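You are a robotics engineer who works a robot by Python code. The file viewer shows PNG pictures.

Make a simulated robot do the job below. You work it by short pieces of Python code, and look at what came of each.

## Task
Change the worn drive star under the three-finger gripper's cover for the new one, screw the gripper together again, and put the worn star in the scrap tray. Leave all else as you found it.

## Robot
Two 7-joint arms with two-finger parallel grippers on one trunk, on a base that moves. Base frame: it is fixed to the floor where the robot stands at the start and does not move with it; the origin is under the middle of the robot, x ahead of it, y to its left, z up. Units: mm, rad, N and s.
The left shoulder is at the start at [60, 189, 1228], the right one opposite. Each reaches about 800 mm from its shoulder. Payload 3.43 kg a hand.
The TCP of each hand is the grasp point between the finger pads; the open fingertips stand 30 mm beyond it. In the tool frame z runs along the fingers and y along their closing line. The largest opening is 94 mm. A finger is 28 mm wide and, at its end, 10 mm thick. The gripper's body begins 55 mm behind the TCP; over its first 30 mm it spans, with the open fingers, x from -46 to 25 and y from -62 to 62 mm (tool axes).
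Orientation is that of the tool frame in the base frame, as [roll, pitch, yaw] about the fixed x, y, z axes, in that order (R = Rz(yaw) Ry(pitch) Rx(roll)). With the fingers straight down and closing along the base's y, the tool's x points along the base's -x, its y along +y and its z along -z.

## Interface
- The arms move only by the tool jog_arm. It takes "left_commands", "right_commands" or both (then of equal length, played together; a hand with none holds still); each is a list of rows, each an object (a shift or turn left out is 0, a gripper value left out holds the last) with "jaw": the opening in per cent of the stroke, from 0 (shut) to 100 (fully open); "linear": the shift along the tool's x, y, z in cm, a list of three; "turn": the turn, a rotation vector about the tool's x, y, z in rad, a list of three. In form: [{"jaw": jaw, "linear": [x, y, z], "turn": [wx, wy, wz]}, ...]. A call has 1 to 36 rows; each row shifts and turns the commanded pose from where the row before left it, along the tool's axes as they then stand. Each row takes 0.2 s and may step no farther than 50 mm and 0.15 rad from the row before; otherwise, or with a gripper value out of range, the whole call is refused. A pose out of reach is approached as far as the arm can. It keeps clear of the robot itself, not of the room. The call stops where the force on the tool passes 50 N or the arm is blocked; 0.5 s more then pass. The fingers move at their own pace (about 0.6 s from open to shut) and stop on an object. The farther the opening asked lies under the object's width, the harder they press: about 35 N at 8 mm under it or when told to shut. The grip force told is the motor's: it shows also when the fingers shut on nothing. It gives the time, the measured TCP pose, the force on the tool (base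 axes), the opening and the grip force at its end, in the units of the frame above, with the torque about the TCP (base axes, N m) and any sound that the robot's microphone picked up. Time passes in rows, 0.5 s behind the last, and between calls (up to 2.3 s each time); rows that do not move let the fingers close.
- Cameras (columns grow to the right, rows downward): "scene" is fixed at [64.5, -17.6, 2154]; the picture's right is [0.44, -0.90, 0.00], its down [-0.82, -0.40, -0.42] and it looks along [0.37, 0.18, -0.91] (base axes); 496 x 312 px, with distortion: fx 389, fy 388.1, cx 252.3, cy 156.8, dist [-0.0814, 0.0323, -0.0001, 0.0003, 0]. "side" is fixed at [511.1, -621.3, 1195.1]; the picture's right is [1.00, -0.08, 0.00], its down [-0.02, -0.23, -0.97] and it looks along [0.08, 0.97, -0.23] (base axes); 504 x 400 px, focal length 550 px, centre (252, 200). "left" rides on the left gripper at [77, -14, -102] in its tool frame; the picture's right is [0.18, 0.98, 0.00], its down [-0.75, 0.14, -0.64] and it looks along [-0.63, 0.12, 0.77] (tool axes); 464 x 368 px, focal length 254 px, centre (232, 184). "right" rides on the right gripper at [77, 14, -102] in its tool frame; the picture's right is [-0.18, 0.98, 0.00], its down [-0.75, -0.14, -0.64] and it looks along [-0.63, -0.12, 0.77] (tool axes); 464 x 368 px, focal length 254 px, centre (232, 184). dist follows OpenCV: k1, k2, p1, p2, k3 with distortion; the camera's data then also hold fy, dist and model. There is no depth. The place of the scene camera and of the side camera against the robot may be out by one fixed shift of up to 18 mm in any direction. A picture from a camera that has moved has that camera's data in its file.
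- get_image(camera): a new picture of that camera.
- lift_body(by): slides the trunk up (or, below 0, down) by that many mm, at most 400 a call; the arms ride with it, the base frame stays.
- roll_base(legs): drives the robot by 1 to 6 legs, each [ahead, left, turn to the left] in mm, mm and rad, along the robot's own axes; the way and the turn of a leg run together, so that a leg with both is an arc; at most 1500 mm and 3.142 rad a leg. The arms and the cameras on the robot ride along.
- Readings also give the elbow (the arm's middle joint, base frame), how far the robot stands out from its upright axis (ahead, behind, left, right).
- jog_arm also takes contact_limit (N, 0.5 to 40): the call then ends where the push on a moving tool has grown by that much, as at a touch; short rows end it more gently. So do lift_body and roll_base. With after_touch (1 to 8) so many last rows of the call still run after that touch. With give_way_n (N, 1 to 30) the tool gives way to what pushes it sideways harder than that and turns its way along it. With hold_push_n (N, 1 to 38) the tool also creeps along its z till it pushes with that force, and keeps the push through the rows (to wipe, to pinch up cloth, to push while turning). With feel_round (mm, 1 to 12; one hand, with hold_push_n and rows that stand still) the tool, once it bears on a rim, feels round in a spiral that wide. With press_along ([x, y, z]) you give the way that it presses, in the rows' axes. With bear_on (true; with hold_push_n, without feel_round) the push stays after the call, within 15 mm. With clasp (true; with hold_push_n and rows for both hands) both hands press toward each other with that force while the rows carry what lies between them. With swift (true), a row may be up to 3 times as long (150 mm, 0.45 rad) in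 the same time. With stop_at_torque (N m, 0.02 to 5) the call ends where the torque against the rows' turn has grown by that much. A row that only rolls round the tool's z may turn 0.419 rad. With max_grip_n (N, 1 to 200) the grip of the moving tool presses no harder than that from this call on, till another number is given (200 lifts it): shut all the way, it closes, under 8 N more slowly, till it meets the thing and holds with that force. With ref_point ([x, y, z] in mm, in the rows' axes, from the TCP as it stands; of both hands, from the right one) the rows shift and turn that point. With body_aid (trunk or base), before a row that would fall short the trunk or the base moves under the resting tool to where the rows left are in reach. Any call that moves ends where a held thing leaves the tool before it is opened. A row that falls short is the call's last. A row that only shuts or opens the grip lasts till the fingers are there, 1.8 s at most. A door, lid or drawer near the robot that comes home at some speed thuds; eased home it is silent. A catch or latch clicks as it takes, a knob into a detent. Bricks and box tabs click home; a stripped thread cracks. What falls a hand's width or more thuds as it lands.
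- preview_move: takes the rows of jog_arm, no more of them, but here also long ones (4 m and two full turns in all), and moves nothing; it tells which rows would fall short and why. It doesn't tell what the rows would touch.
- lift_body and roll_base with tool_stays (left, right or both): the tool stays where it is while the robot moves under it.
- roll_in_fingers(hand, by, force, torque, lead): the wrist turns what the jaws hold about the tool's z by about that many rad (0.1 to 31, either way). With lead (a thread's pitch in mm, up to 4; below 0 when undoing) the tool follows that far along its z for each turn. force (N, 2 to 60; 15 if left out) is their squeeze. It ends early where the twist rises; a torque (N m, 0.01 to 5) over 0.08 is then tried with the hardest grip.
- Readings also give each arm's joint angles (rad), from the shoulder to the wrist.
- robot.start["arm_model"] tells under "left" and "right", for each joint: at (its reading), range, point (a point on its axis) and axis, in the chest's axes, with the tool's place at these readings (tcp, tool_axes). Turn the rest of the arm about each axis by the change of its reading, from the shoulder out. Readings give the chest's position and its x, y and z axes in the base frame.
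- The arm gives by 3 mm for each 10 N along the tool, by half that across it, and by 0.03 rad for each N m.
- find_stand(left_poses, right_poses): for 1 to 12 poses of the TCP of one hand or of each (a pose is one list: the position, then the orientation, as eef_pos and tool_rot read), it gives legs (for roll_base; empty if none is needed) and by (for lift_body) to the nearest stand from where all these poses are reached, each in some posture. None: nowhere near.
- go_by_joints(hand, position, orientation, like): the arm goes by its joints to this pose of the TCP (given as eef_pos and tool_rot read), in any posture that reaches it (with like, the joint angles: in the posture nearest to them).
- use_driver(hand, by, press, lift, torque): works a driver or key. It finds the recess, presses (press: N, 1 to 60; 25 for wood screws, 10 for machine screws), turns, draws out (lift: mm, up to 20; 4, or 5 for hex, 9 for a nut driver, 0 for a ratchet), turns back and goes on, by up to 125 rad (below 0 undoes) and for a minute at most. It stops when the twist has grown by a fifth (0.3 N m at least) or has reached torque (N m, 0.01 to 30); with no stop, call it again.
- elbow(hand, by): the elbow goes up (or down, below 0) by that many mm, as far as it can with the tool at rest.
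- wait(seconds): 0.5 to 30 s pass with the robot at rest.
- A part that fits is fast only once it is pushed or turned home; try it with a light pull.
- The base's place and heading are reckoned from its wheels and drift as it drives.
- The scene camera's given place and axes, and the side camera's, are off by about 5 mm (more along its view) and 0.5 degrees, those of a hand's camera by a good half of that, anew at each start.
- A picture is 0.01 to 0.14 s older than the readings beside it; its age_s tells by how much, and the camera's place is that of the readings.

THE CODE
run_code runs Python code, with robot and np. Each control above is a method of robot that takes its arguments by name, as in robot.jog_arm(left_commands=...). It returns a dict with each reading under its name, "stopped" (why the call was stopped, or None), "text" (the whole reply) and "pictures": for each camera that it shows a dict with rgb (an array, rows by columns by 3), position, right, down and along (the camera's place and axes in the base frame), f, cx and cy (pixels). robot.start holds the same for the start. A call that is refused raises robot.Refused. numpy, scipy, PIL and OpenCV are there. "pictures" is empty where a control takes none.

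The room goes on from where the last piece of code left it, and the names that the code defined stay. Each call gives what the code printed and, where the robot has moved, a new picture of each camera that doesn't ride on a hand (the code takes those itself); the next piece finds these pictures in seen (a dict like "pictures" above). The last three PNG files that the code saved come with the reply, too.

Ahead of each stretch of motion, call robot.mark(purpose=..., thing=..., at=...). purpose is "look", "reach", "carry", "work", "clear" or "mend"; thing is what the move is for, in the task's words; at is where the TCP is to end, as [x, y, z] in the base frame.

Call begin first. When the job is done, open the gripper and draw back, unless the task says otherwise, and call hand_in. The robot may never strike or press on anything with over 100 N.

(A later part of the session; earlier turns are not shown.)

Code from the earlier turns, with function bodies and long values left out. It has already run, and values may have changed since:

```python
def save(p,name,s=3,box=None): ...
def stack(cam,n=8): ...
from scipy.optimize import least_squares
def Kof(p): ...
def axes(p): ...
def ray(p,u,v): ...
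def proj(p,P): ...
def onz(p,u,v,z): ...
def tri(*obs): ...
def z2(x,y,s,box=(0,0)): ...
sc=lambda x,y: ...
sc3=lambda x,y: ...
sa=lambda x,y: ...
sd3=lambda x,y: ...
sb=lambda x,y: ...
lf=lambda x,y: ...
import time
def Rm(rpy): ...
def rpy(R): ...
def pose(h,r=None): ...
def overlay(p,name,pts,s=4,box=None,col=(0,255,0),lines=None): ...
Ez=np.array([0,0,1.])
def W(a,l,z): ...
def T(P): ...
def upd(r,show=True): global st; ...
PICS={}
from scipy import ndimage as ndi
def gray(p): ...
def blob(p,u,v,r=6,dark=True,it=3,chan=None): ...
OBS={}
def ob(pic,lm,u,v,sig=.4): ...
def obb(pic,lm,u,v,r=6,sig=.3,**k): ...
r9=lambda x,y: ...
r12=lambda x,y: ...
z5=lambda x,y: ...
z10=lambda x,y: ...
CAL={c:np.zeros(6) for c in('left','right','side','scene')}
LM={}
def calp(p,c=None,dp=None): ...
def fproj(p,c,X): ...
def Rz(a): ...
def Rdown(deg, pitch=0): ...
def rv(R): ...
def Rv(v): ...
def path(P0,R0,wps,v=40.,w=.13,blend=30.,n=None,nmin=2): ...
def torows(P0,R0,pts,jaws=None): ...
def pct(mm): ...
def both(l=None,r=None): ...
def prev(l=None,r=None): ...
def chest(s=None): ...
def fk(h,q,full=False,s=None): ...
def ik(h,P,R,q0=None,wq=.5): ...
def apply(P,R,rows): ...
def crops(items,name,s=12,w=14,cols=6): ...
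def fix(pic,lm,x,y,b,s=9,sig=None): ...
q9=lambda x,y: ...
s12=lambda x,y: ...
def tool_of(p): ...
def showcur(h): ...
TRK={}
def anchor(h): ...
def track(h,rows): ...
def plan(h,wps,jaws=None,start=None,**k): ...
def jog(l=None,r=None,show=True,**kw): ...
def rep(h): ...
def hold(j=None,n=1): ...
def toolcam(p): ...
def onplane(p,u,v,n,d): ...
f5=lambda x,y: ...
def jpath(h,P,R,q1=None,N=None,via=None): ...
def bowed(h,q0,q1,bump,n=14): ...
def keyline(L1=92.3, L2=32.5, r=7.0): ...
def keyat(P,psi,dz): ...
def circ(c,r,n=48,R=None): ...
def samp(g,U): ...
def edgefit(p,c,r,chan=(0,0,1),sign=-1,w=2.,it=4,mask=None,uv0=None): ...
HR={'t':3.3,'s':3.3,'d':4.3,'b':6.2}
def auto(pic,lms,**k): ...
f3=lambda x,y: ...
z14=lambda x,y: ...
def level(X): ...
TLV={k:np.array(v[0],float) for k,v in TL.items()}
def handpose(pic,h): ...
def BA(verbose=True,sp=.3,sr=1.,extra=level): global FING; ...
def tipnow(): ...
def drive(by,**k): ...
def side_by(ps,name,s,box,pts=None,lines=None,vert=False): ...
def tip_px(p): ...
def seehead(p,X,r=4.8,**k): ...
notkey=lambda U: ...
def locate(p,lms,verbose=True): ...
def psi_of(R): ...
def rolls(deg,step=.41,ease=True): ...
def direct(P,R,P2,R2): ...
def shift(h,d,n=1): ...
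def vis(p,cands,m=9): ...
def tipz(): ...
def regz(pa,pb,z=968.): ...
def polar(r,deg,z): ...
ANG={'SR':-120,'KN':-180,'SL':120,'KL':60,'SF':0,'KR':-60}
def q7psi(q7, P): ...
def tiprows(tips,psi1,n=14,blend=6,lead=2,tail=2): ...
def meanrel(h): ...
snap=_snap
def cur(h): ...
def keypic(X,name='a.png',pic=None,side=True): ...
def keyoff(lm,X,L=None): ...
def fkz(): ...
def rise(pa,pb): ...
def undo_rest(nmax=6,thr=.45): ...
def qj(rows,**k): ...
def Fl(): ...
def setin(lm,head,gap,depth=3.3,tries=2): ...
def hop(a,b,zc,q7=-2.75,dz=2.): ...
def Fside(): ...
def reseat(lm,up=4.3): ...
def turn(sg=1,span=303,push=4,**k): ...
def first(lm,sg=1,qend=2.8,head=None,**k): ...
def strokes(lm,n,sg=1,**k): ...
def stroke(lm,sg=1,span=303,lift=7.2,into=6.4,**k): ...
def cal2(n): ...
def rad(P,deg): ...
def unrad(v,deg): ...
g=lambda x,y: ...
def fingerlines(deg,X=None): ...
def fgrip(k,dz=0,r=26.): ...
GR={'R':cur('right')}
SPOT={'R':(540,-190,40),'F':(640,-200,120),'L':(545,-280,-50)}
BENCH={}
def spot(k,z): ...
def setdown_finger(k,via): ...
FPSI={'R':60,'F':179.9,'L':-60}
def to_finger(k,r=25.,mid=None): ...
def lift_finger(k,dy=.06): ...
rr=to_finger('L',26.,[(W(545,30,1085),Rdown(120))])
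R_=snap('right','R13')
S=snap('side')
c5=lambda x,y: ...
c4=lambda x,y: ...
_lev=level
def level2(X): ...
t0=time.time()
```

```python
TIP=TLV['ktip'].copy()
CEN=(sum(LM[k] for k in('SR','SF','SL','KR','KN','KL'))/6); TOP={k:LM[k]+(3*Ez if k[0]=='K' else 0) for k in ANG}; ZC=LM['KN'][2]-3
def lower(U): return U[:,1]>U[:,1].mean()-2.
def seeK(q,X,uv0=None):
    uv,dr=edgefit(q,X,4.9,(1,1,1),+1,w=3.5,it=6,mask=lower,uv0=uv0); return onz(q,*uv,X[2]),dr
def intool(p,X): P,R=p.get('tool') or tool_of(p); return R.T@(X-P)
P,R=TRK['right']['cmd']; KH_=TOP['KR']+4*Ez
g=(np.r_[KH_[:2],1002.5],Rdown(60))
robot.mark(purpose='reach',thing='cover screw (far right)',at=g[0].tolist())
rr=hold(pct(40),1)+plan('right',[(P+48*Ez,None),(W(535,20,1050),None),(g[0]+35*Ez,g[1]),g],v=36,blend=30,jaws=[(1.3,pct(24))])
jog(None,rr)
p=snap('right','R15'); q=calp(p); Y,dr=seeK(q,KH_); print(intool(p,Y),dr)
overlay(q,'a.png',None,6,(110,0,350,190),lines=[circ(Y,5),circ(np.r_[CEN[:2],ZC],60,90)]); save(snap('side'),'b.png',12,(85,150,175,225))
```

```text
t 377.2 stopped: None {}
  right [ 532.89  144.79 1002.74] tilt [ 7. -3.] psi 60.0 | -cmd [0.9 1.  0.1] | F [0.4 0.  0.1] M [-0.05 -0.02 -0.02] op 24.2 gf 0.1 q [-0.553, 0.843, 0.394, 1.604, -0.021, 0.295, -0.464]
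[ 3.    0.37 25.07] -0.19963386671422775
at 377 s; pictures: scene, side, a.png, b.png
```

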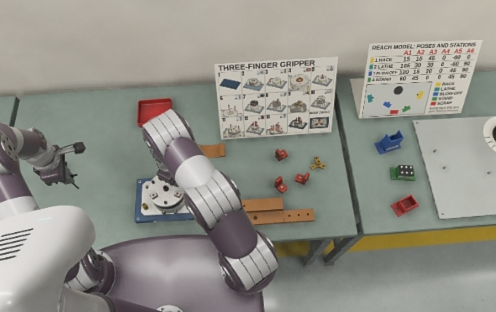

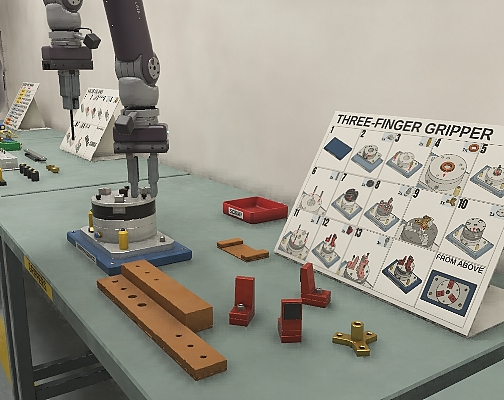

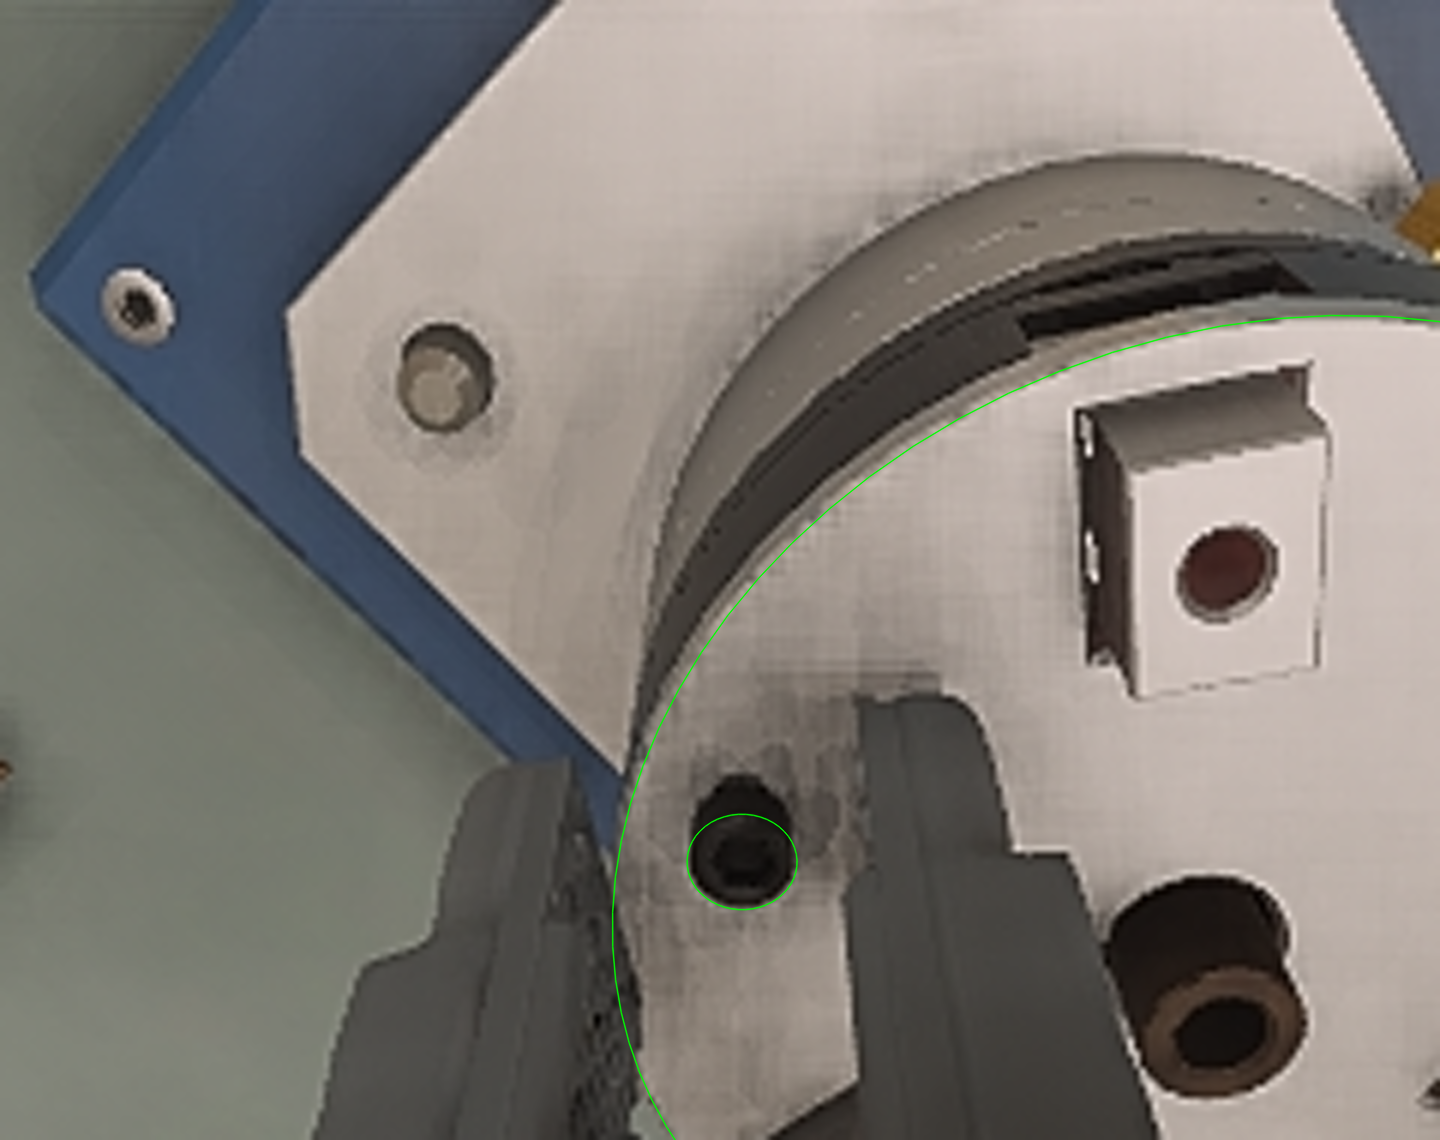

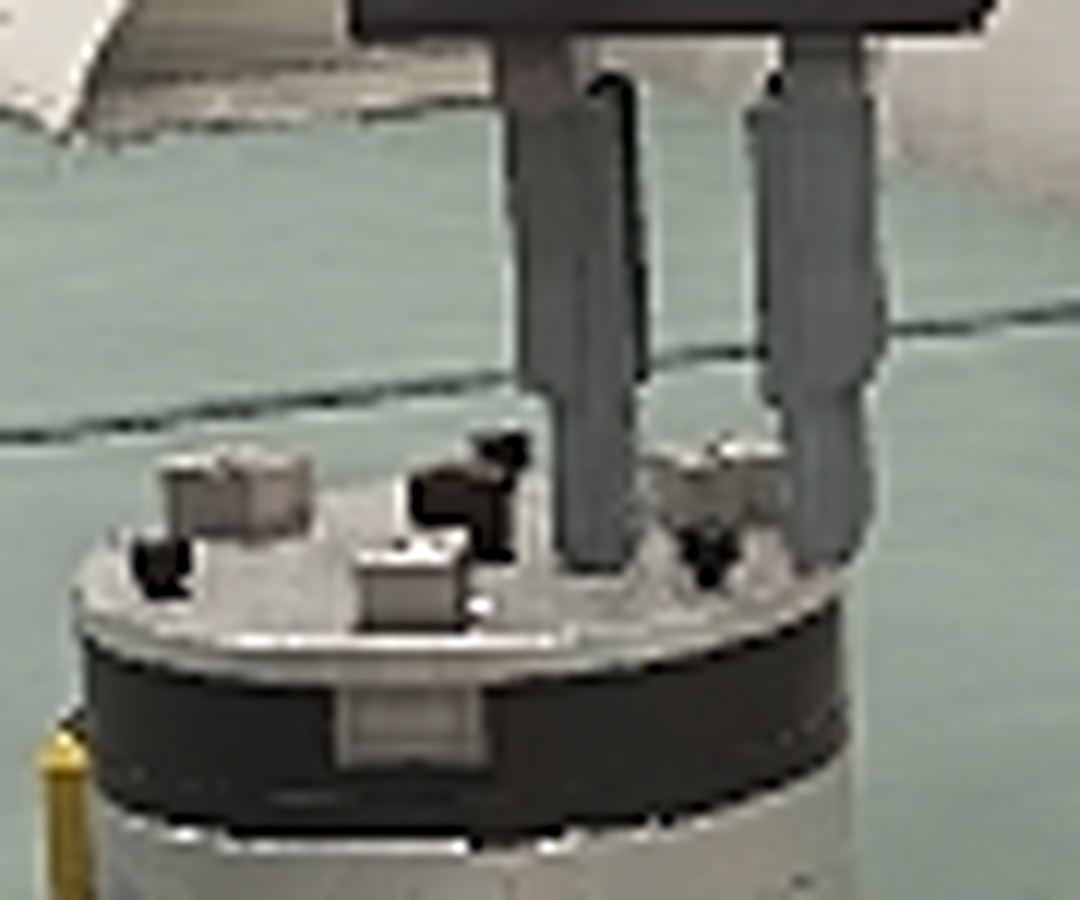

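```python
def grip_screw(d,deep=23.3):
    jog(None,[{'linear':[.085*d[0],.085*d[1],.1*(d[2]-deep)],'jaw':pct(15)},{'linear':[0,0,0],'jaw':0.}])
grip_screw(intool(p,Y)); GR['KR']=cur('right'); snap('right','GKR')
robot.mark(purpose='carry',thing='cover screw (far right), out of its hole',at=(GR['KR'][0]+45*Ez).tolist())
r=jog(None,shift('right',6*Ez,2)+shift('right',39*Ez,4),contact_limit=5)
p=snap('right','R16'); save(p,'a.png',6,(110,0,350,190)); save(snap('side'),'b.png',12,(85,130,175,225))
```

```text
t 377.8 stopped: None {}
  right [ 531.04  142.23 1000.44] tilt [ 4. -4.] psi 60.0 | -cmd [ 0.4  0.3 -0.3] | F [-2.1  3.8  2.8] M [0.1  0.08 0.  ] op 8.4 gf 34.9 q [-0.548, 0.843, 0.4, 1.607, -0.012, 0.286, -0.478]
t 380.2 stopped: None {}
  right [ 529.95  140.61 1045.32] tilt [ 4. -5.] psi 60.0 | -cmd [-0.5 -1.  -0.3] | F [-1.   0.  -0.3] M [-0.01 -0.02  0.02] op 8.4 gf 35.2 q [-0.548, 0.719, 0.382, 1.686, -0.017, 0.353, -0.473]
at 380 s; pictures: scene, side, a.png, b.png
```

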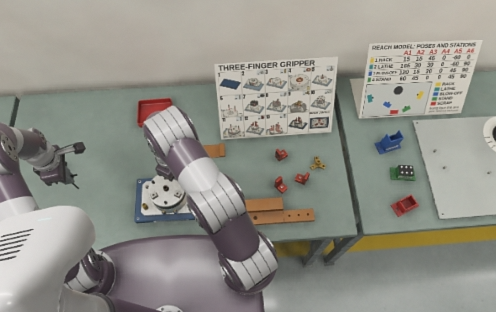

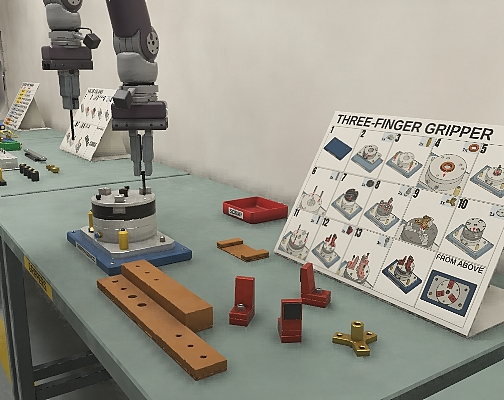

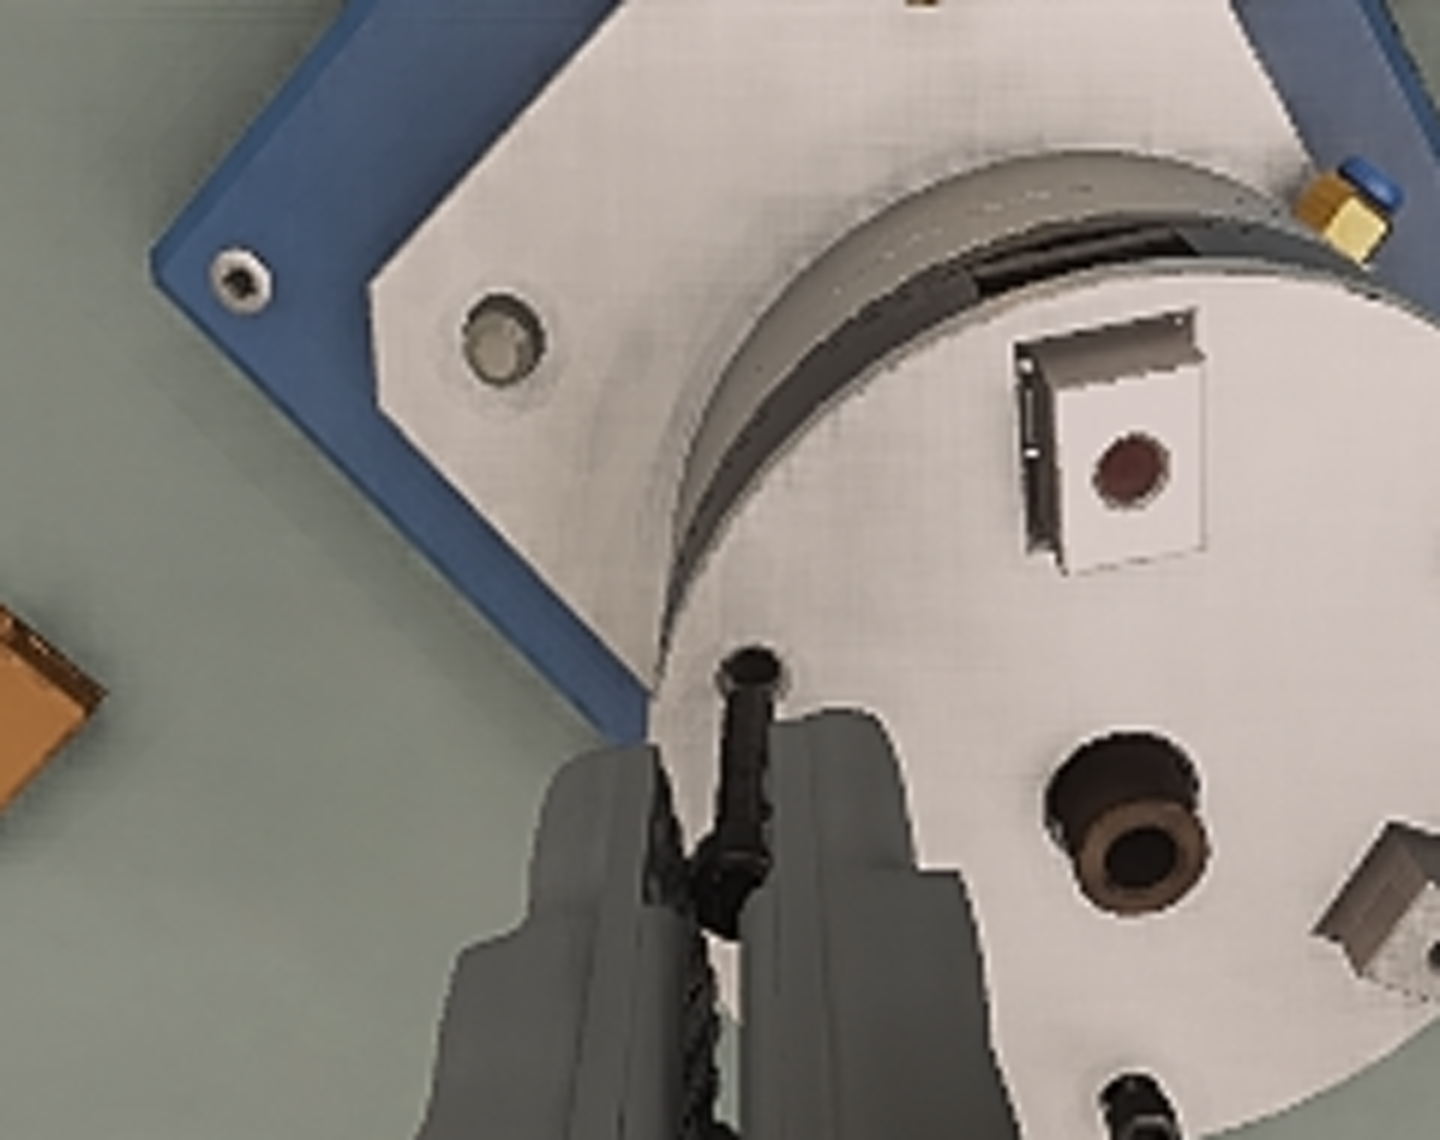

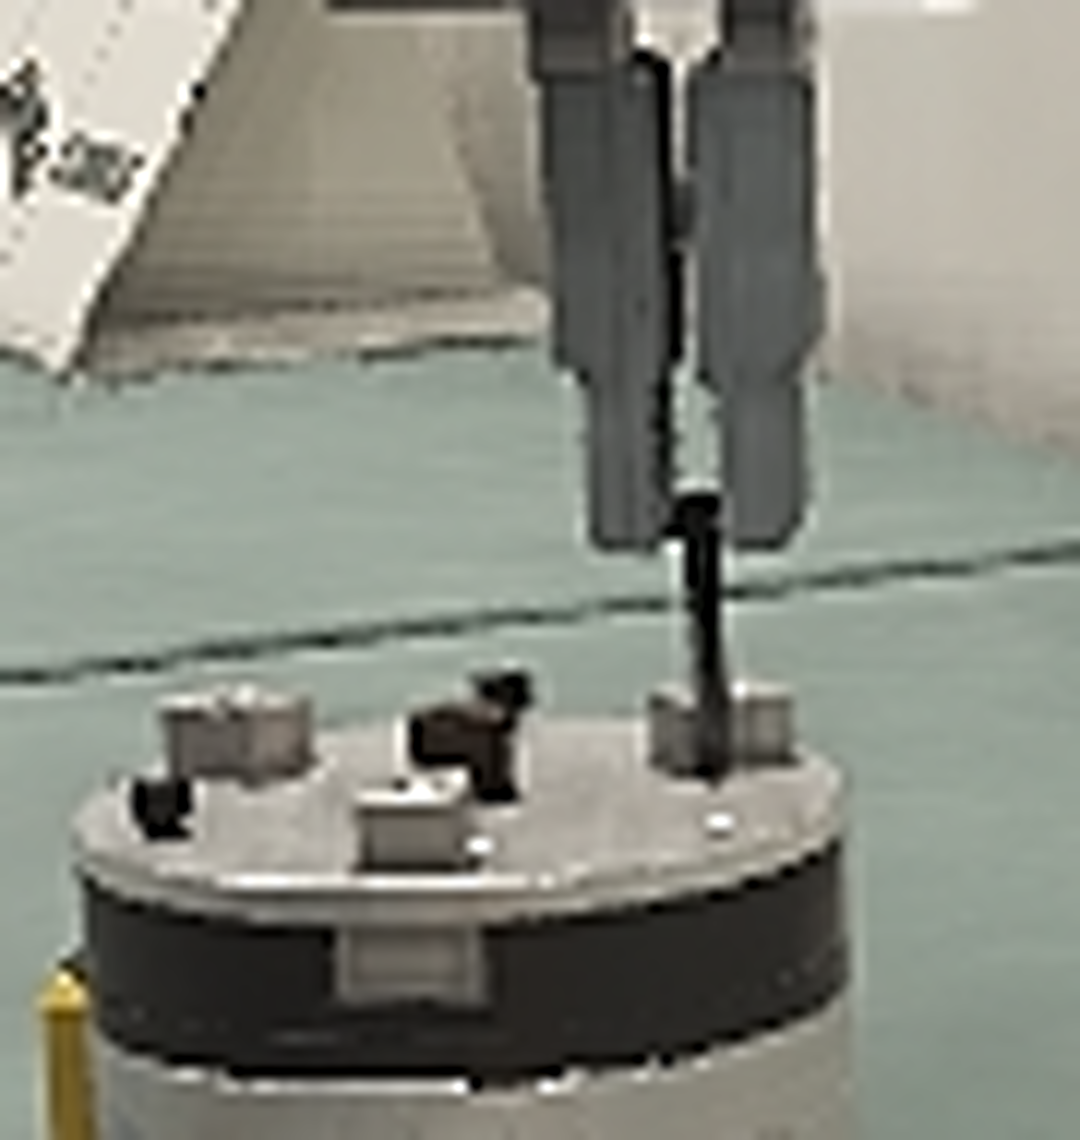

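```python
SL_=69.3
def over(X,psi,gap,tip): R=Rdown(psi); return (X+gap*Ez-R@tip,R)
STIP=np.array([.5,0,SL_])
P,R=TRK['right']['cmd']; g=over(LM['t3'],60,7,STIP)
robot.mark(purpose='carry',thing='cover screw, into the rack',at=(g[0]-33*Ez).tolist())
jog(None,plan('right',[(P+W(-5,-45,10),None),(g[0]+35*Ez,g[1]),g],v=36,blend=30))
p=snap('right','R17'); q=calp(p); P,R=tool_of(p)
overlay(q,'a.png',[P+R@STIP],10,(180,50,300,165),lines=[circ(LM['t3'],3.3)]); save(p,'b.png',3); S=snap('side'); overlay(calp(S),'c.png',[P+R@STIP,LM['t3']],12,(120,210,200,300));
```

```text
t 382.5 stopped: None {}
  right [457.62 -68.74 967.04] tilt [4. 1.] psi 60.0 | -cmd [ 0.3 -2.1 -0.6] | F [0.6 0.4 0.6] M [ 0.02 -0.02  0.01] op 8.4 gf 34.9 q [0.024, 0.703, 0.702, 1.894, -0.01, -0.162, -1.052]
at 383 s; pictures: scene, side, a.png, b.png, c.png
```

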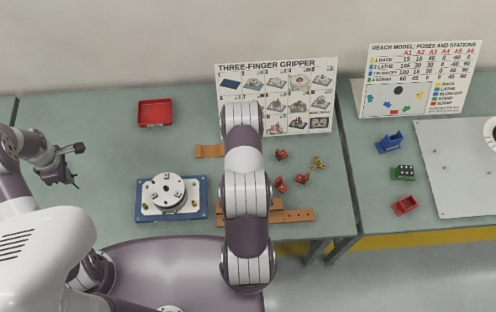

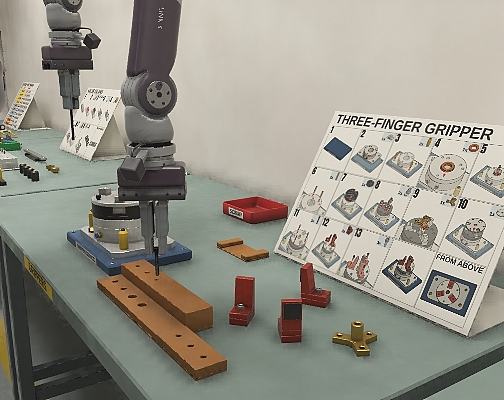

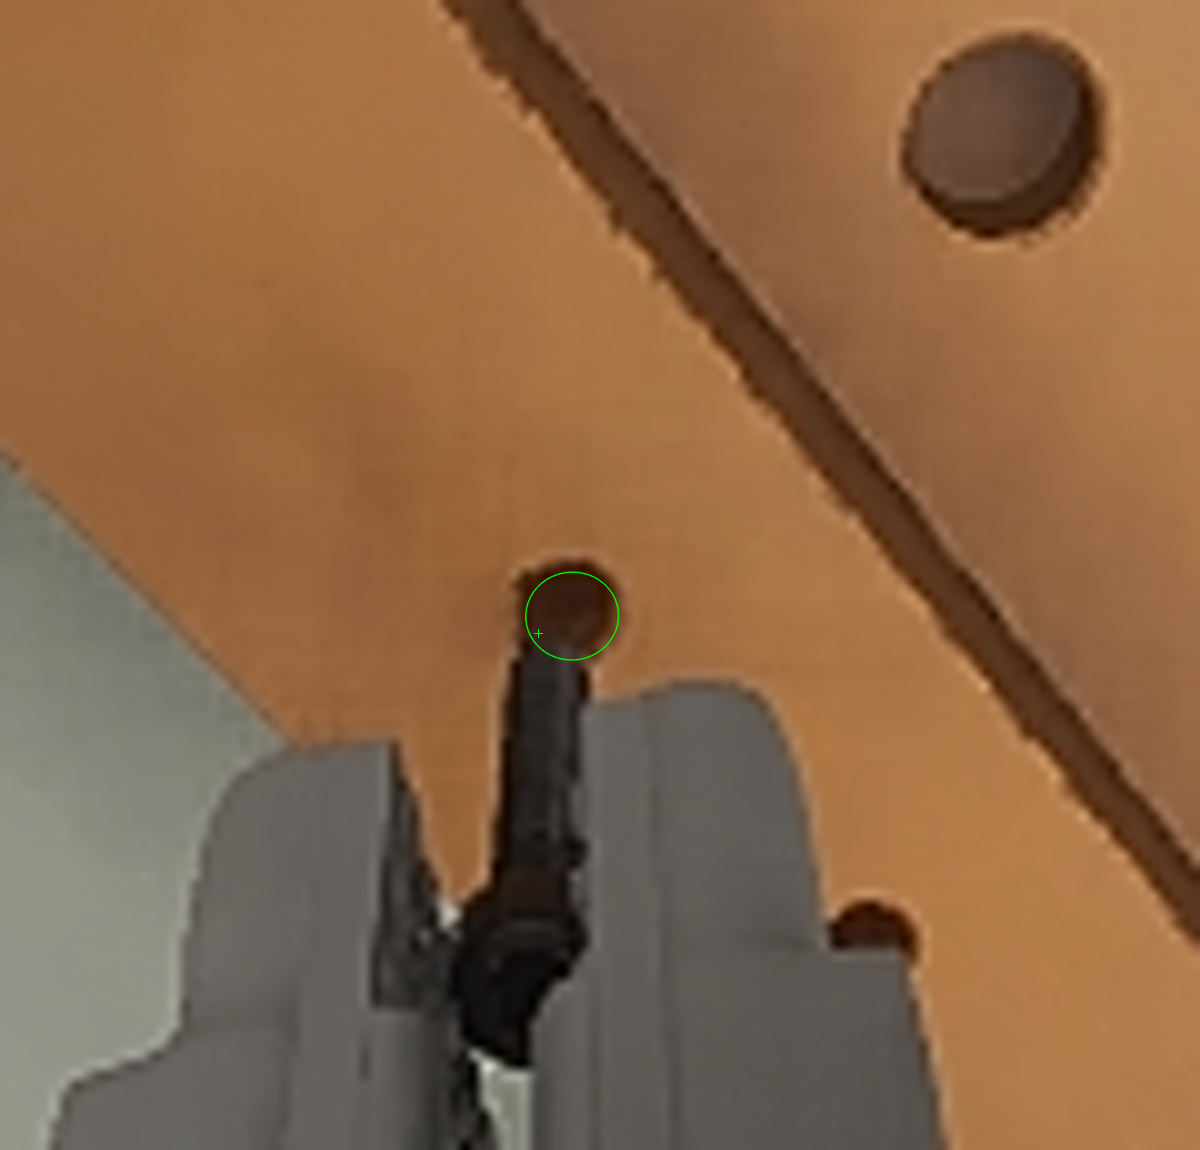

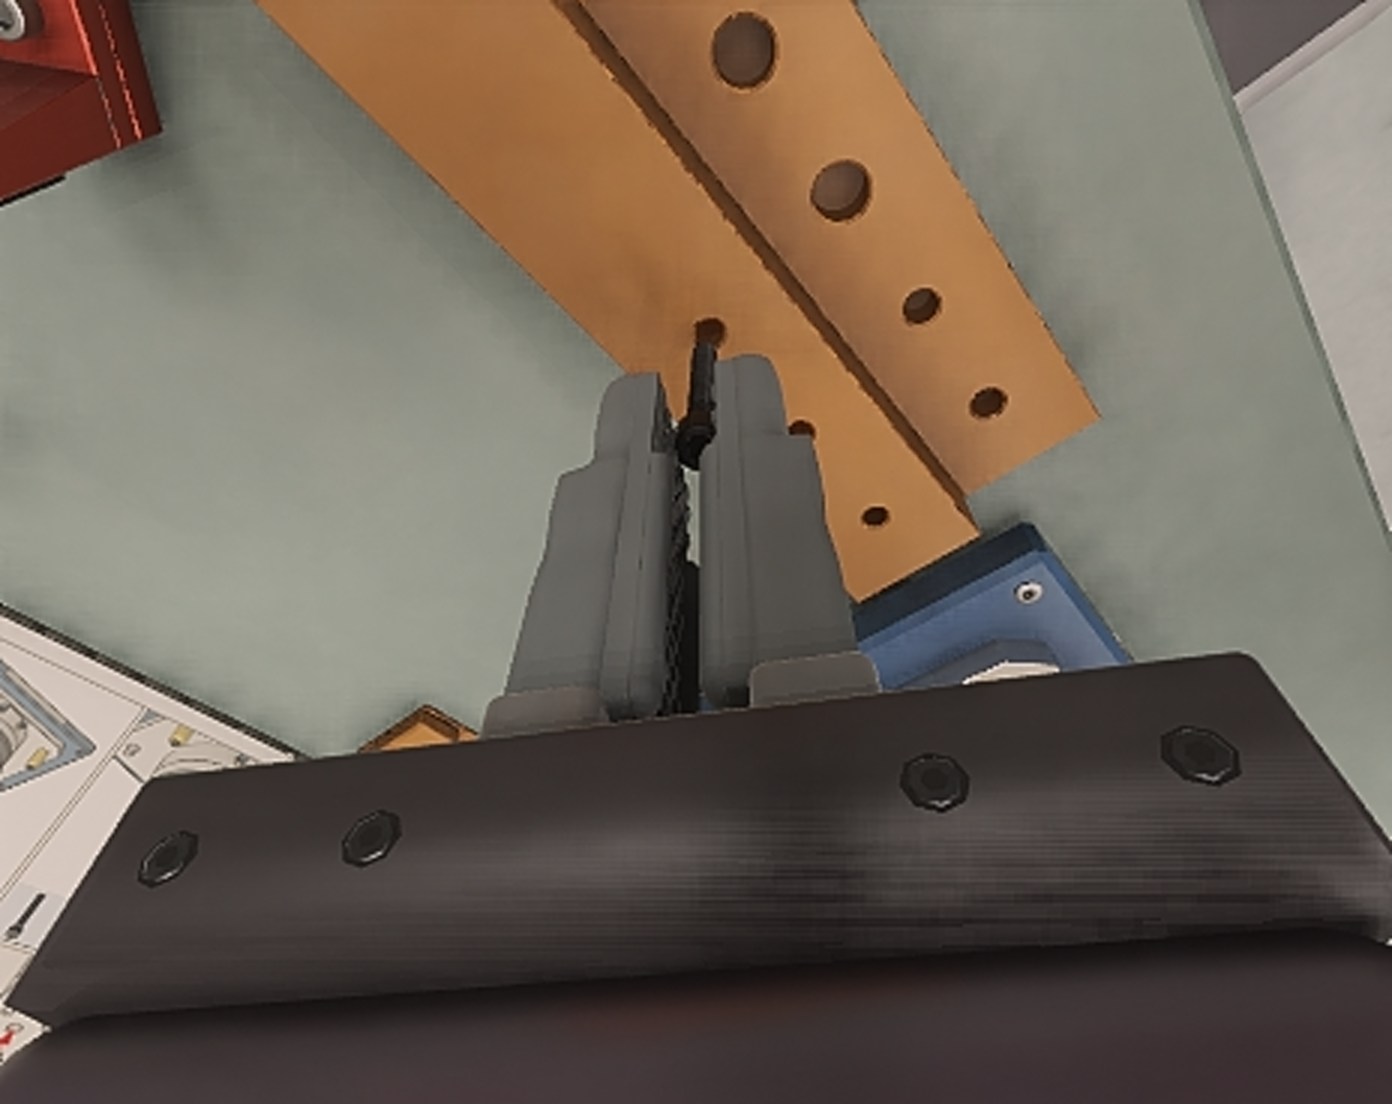

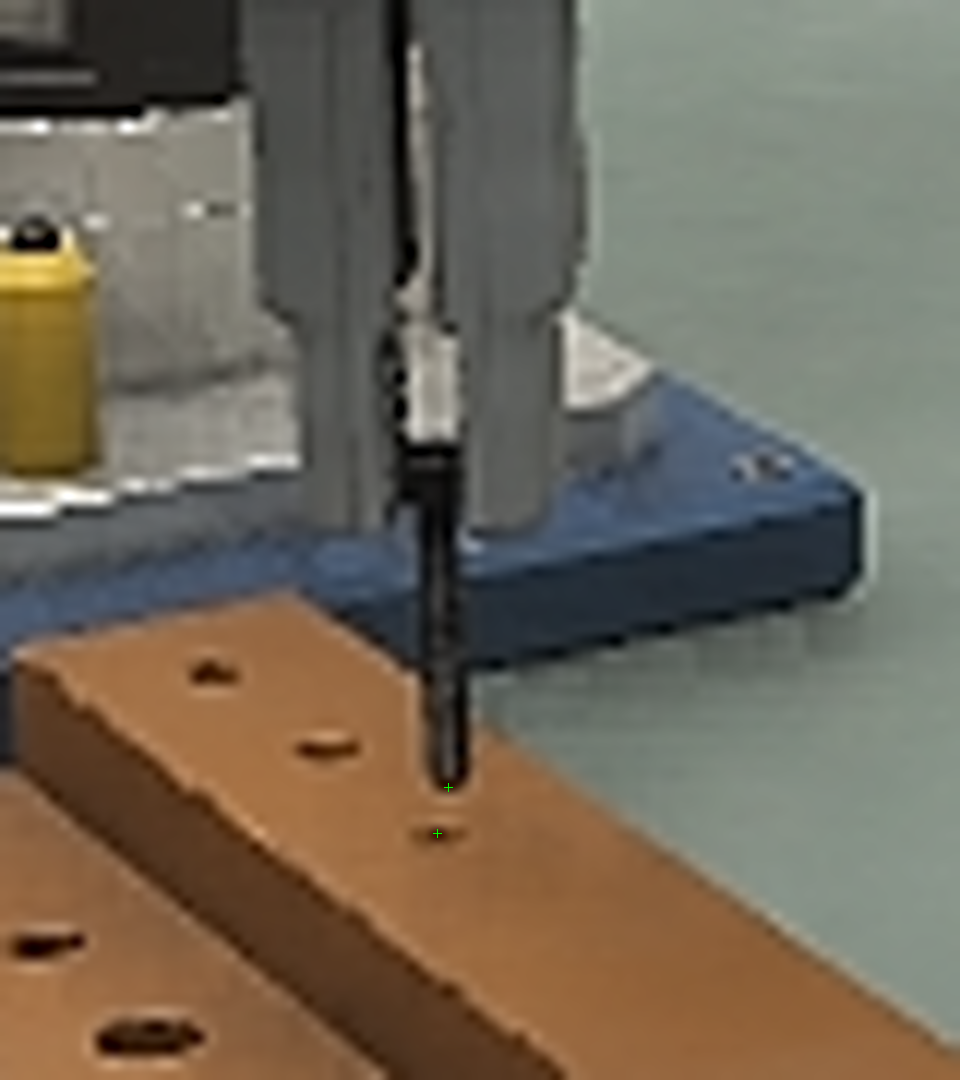

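```python
HR.update(t=3.6,s=3.6)
def locate(p,lms,verbose=True,sp=.9,sr=2.,extra=None):
    PICS['tmp']=p; auto('tmp',lms); o=[OBS.pop(('tmp',l))[:2] for l in lms]; X=[LM[l] for l in lms]; lms=list(lms)
    for l,uv in (extra or {}).items(): o.append(uv); X.append(LM[l]); lms.append(l)
    o=np.array(o); X=np.array(X); c=CAL[p['cam']]
    f=lambda d:np.r_[((fproj(p,c+d,X)-o)/.25).ravel(),d/np.array([sp]*3+[sr]*3)]
    d=least_squares(f,np.zeros(6),loss='soft_l1',f_scale=2).x
    if verbose: print('locate',d,'res',dict(zip(lms,np.abs(fproj(p,c+d,X)-o).max(1).round(1).tolist())))
    return withtool(p,c+d)
def withtool(p,c):
    q=calp(p,c); tc=toolcam(p); R=axes(q).T@axes(tc); q['tool']=(q['position']-R@tc['position'],R); return q
def screwtip(p,L=68.8,chan=(1,0,-1),x0=(0,0)):
    """the held screw's tip in the tool frame, from its outline (flanks and end) in the hand picture"""
    tc=toolcam(p); g=ndi.gaussian_filter(np.minimum(p['rgb'].astype(float)@np.array(chan,float),40 if chan[2]<0 else 70),.5)
    def score(x,y):
        tip=np.array([x,y,L]); c=proj(tc,tip)[0]; U=proj(tc,circ(tip-[0,0,.4],2.7,24)[:-1]); N=U-c; N/=np.linalg.norm(N,axis=1)[:,None]; k=N[:,1]<.1
        e=(samp(g,U+.7*N)-samp(g,U-.7*N))[k].mean()
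        ax=np.array([tip*(1-t)+np.array([.5,0,29])*t for t in(.08,.14,.2)]); C_=proj(tc,ax); w=2.9*tc['f']/((ax-tc['position'])@tc['along'])
        fl=sum((samp(g,C_+np.c_[s*(w+.7),0*w])-samp(g,C_+np.c_[s*(w-.7),0*w])).mean() for s in(1,-1))/2
        return e+fl
    xs=np.arange(-4,4.01,.25)+x0[0]; ys=np.arange(-2,2.01,.25)+x0[1]; Z=np.array([[score(x,y) for y in ys] for x in xs]); i,j=np.unravel_index(Z.argmax(),Z.shape)
    return np.array([xs[i],ys[j],L])
q=locate(p,['t1','d1','d2','b1','b2','p1']); STIP=screwtip(p); print(STIP, onplane(toolcam(p),*z2(551,668,10,(180,50)),[0,0,1],68.8))
P,R=q['tool']; off=P+R@STIP-LM['t3']; print('tip-hole',T(off))
overlay(q,'a.png',[P+R@STIP],14,(205,85,265,145),lines=[circ(LM['t3'],3.6),circ(P+R@STIP,2.7)]);
```

```text
locate [ 0.5   0.26  1.9  -0.29 -0.31  0.93] res {'t1': 0.1, 'd1': 0.3, 'd2': 0.0, 'b1': 0.3, 'b2': 0.0, 'p1': 0.2}
[-3.   0.5 68.8] [-1.91  0.46 68.8 ]
tip-hole [2.35 1.56 6.34]
at 383 s; pictures: a.png
```

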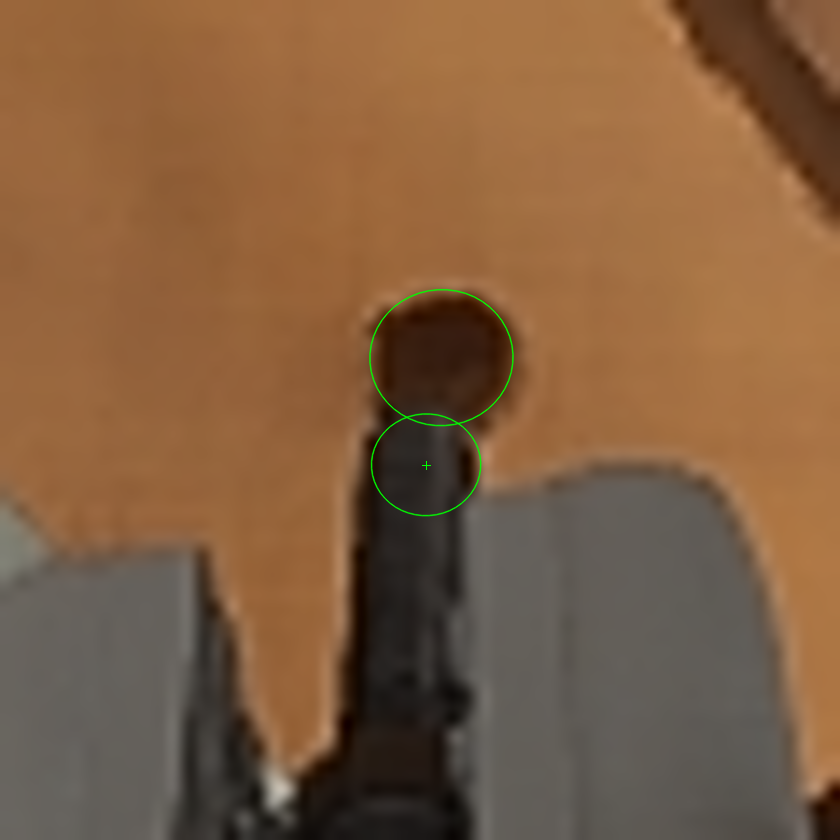

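```python
tc=toolcam(p); print('head',onplane(tc,*z2(517,1003,10,(180,50)),[0,0,1],23.), onplane(toolcam(PICS['GKR']),*z2(517,1003,10,(180,50)),[0,0,1],23.))
STIP=np.array([-2.0,.4,68.2]); off=P+R@STIP-LM['t3']; print(T(off))
def insert(h,off,depth,limit=3,first=.5):
    rows=shift(h,np.r_[-off[:2],-first*off[2]])+shift(h,-((1-first)*off[2]+2)*Ez,2)+shift(h,-(depth-2)*Ez,max(1,int(depth/5)))
    return jog(**{h[0]:rows},contact_limit=limit)
r=insert('right',off,30)
p=snap('right','R18'); save(p,'a.png',8,(170,40,310,170)); S=snap('side'); save(S,'b.png',12,(120,220,200,300))
```

```text
head [ 0.43 -1.21 23.  ] [ 0.43 -1.21 23.  ]
[1.94 0.64 6.94]
t 385.0 stopped: stopped in row 9 (right hand): the force on the tool changed by as much as was asked; the commanded pose now lies on the row's line, as far along as the tool got {'stopped in row 9 (right hand)': "the force on the tool changed by as much as was asked; the commanded pose now lies on the row's line, as far along as the tool got"}
  right [455.66 -67.36 932.91] tilt [3. 2.] psi 60.0 | -cmd [0. 0. 0.] | F [-0.1 -0.5 -0.2] M [0.04 0.   0.  ] op 8.4 gf 35.0 q [0.021, 0.815, 0.724, 1.801, -0.01, -0.204, -1.049]
at 385 s; pictures: scene, side, a.png, b.png
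```

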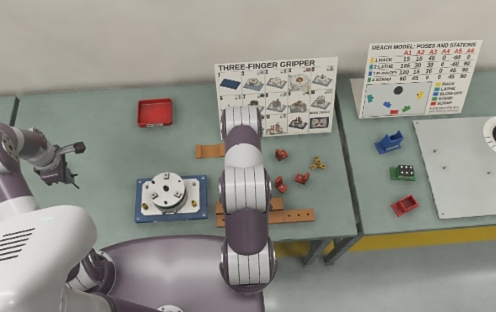

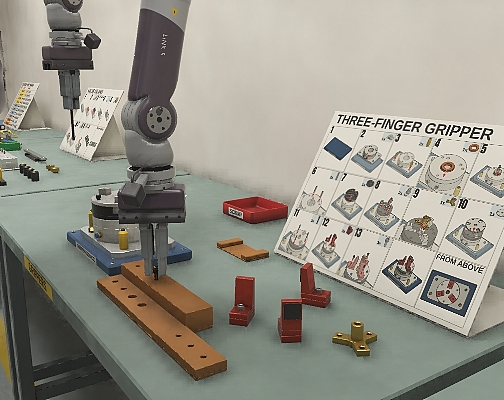

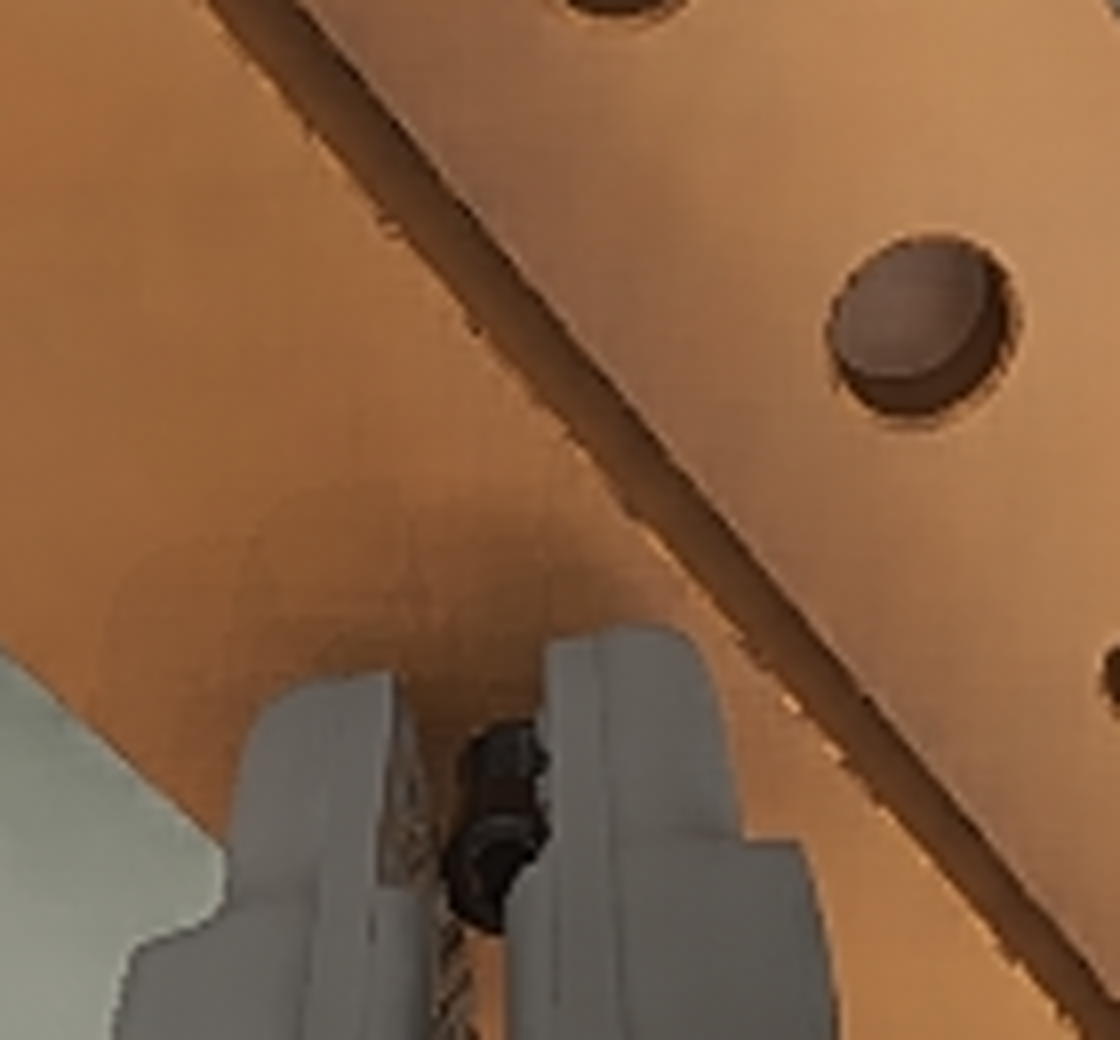

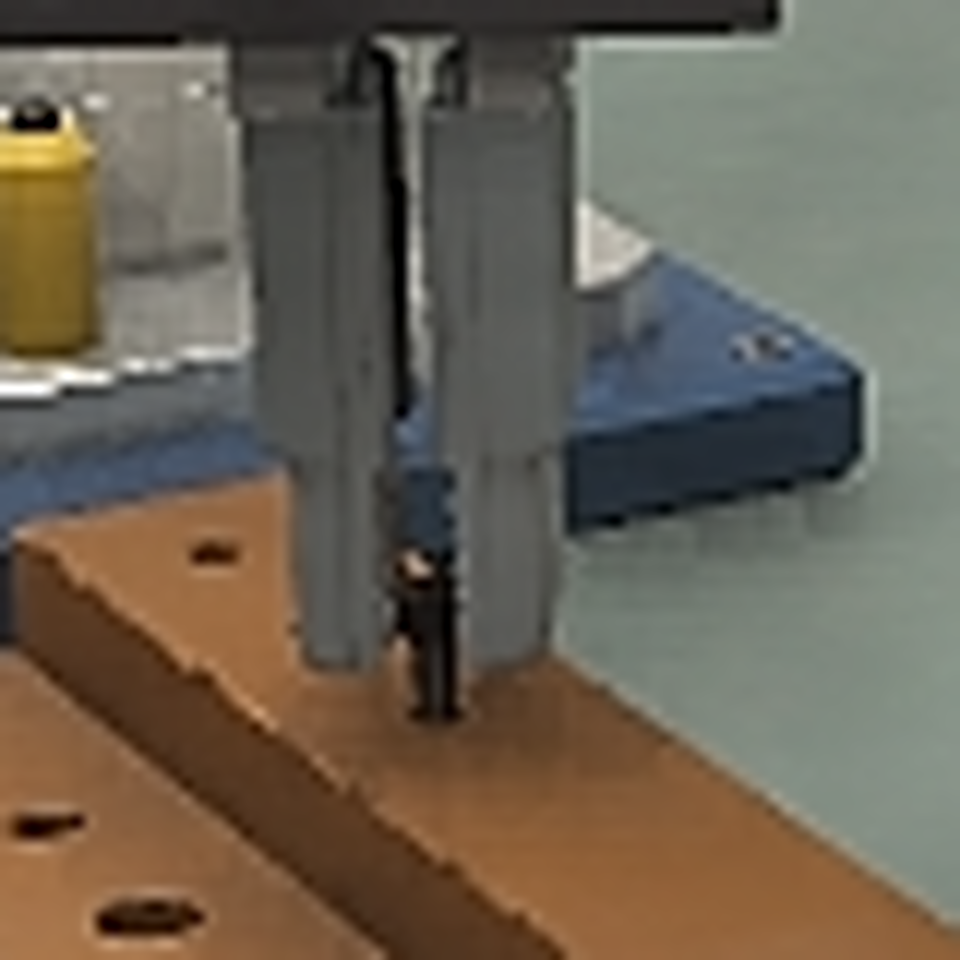

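```python
RACKED={'t3':cur('right')}
def to_head(k,psi,dz,via):
    P,R=TRK['right']['cmd']; X=TOP[k]+dz*Ez; g=(np.r_[X[:2],X[2]+24.5],Rdown(psi))
    robot.mark(purpose='reach',thing='cover screw (%s)'%{'KL':'far left','KN':'near','KR':'far right'}[k],at=g[0].tolist())
    jog(None,hold(pct(23),1)+plan('right',[(P+30*Ez,None)]+via+[(g[0]+32*Ez,g[1]),g],v=36,blend=28))
    p=snap('right','H'+k); q=calp(p); Y,dr=seeK(q,X); d=intool(p,Y); print('head in tool',d,dr)
    overlay(q,'a.png',None,6,(110,0,350,190),lines=[circ(Y,5),circ(np.r_[CEN[:2],ZC],60,90)]); return d
d=to_head('KL',60,4,[(W(485,60,1035),None)])
```

```text
t 388.5 stopped: None {}
  right [ 529.13  229.16 1001.25] tilt [-1. -4.] psi 60.1 | -cmd [-0.9  0.8 -0.5] | F [ 0.1 -0.2 -0.2] M [0.02 0.04 0.01] op 23.5 gf 0.1 q [-0.717, 0.944, 0.353, 1.386, -0.005, 0.459, -0.314]
head in tool [ 1.47 -1.49 23.42] -0.08345175053521903
at 389 s; pictures: scene, side, a.png
```

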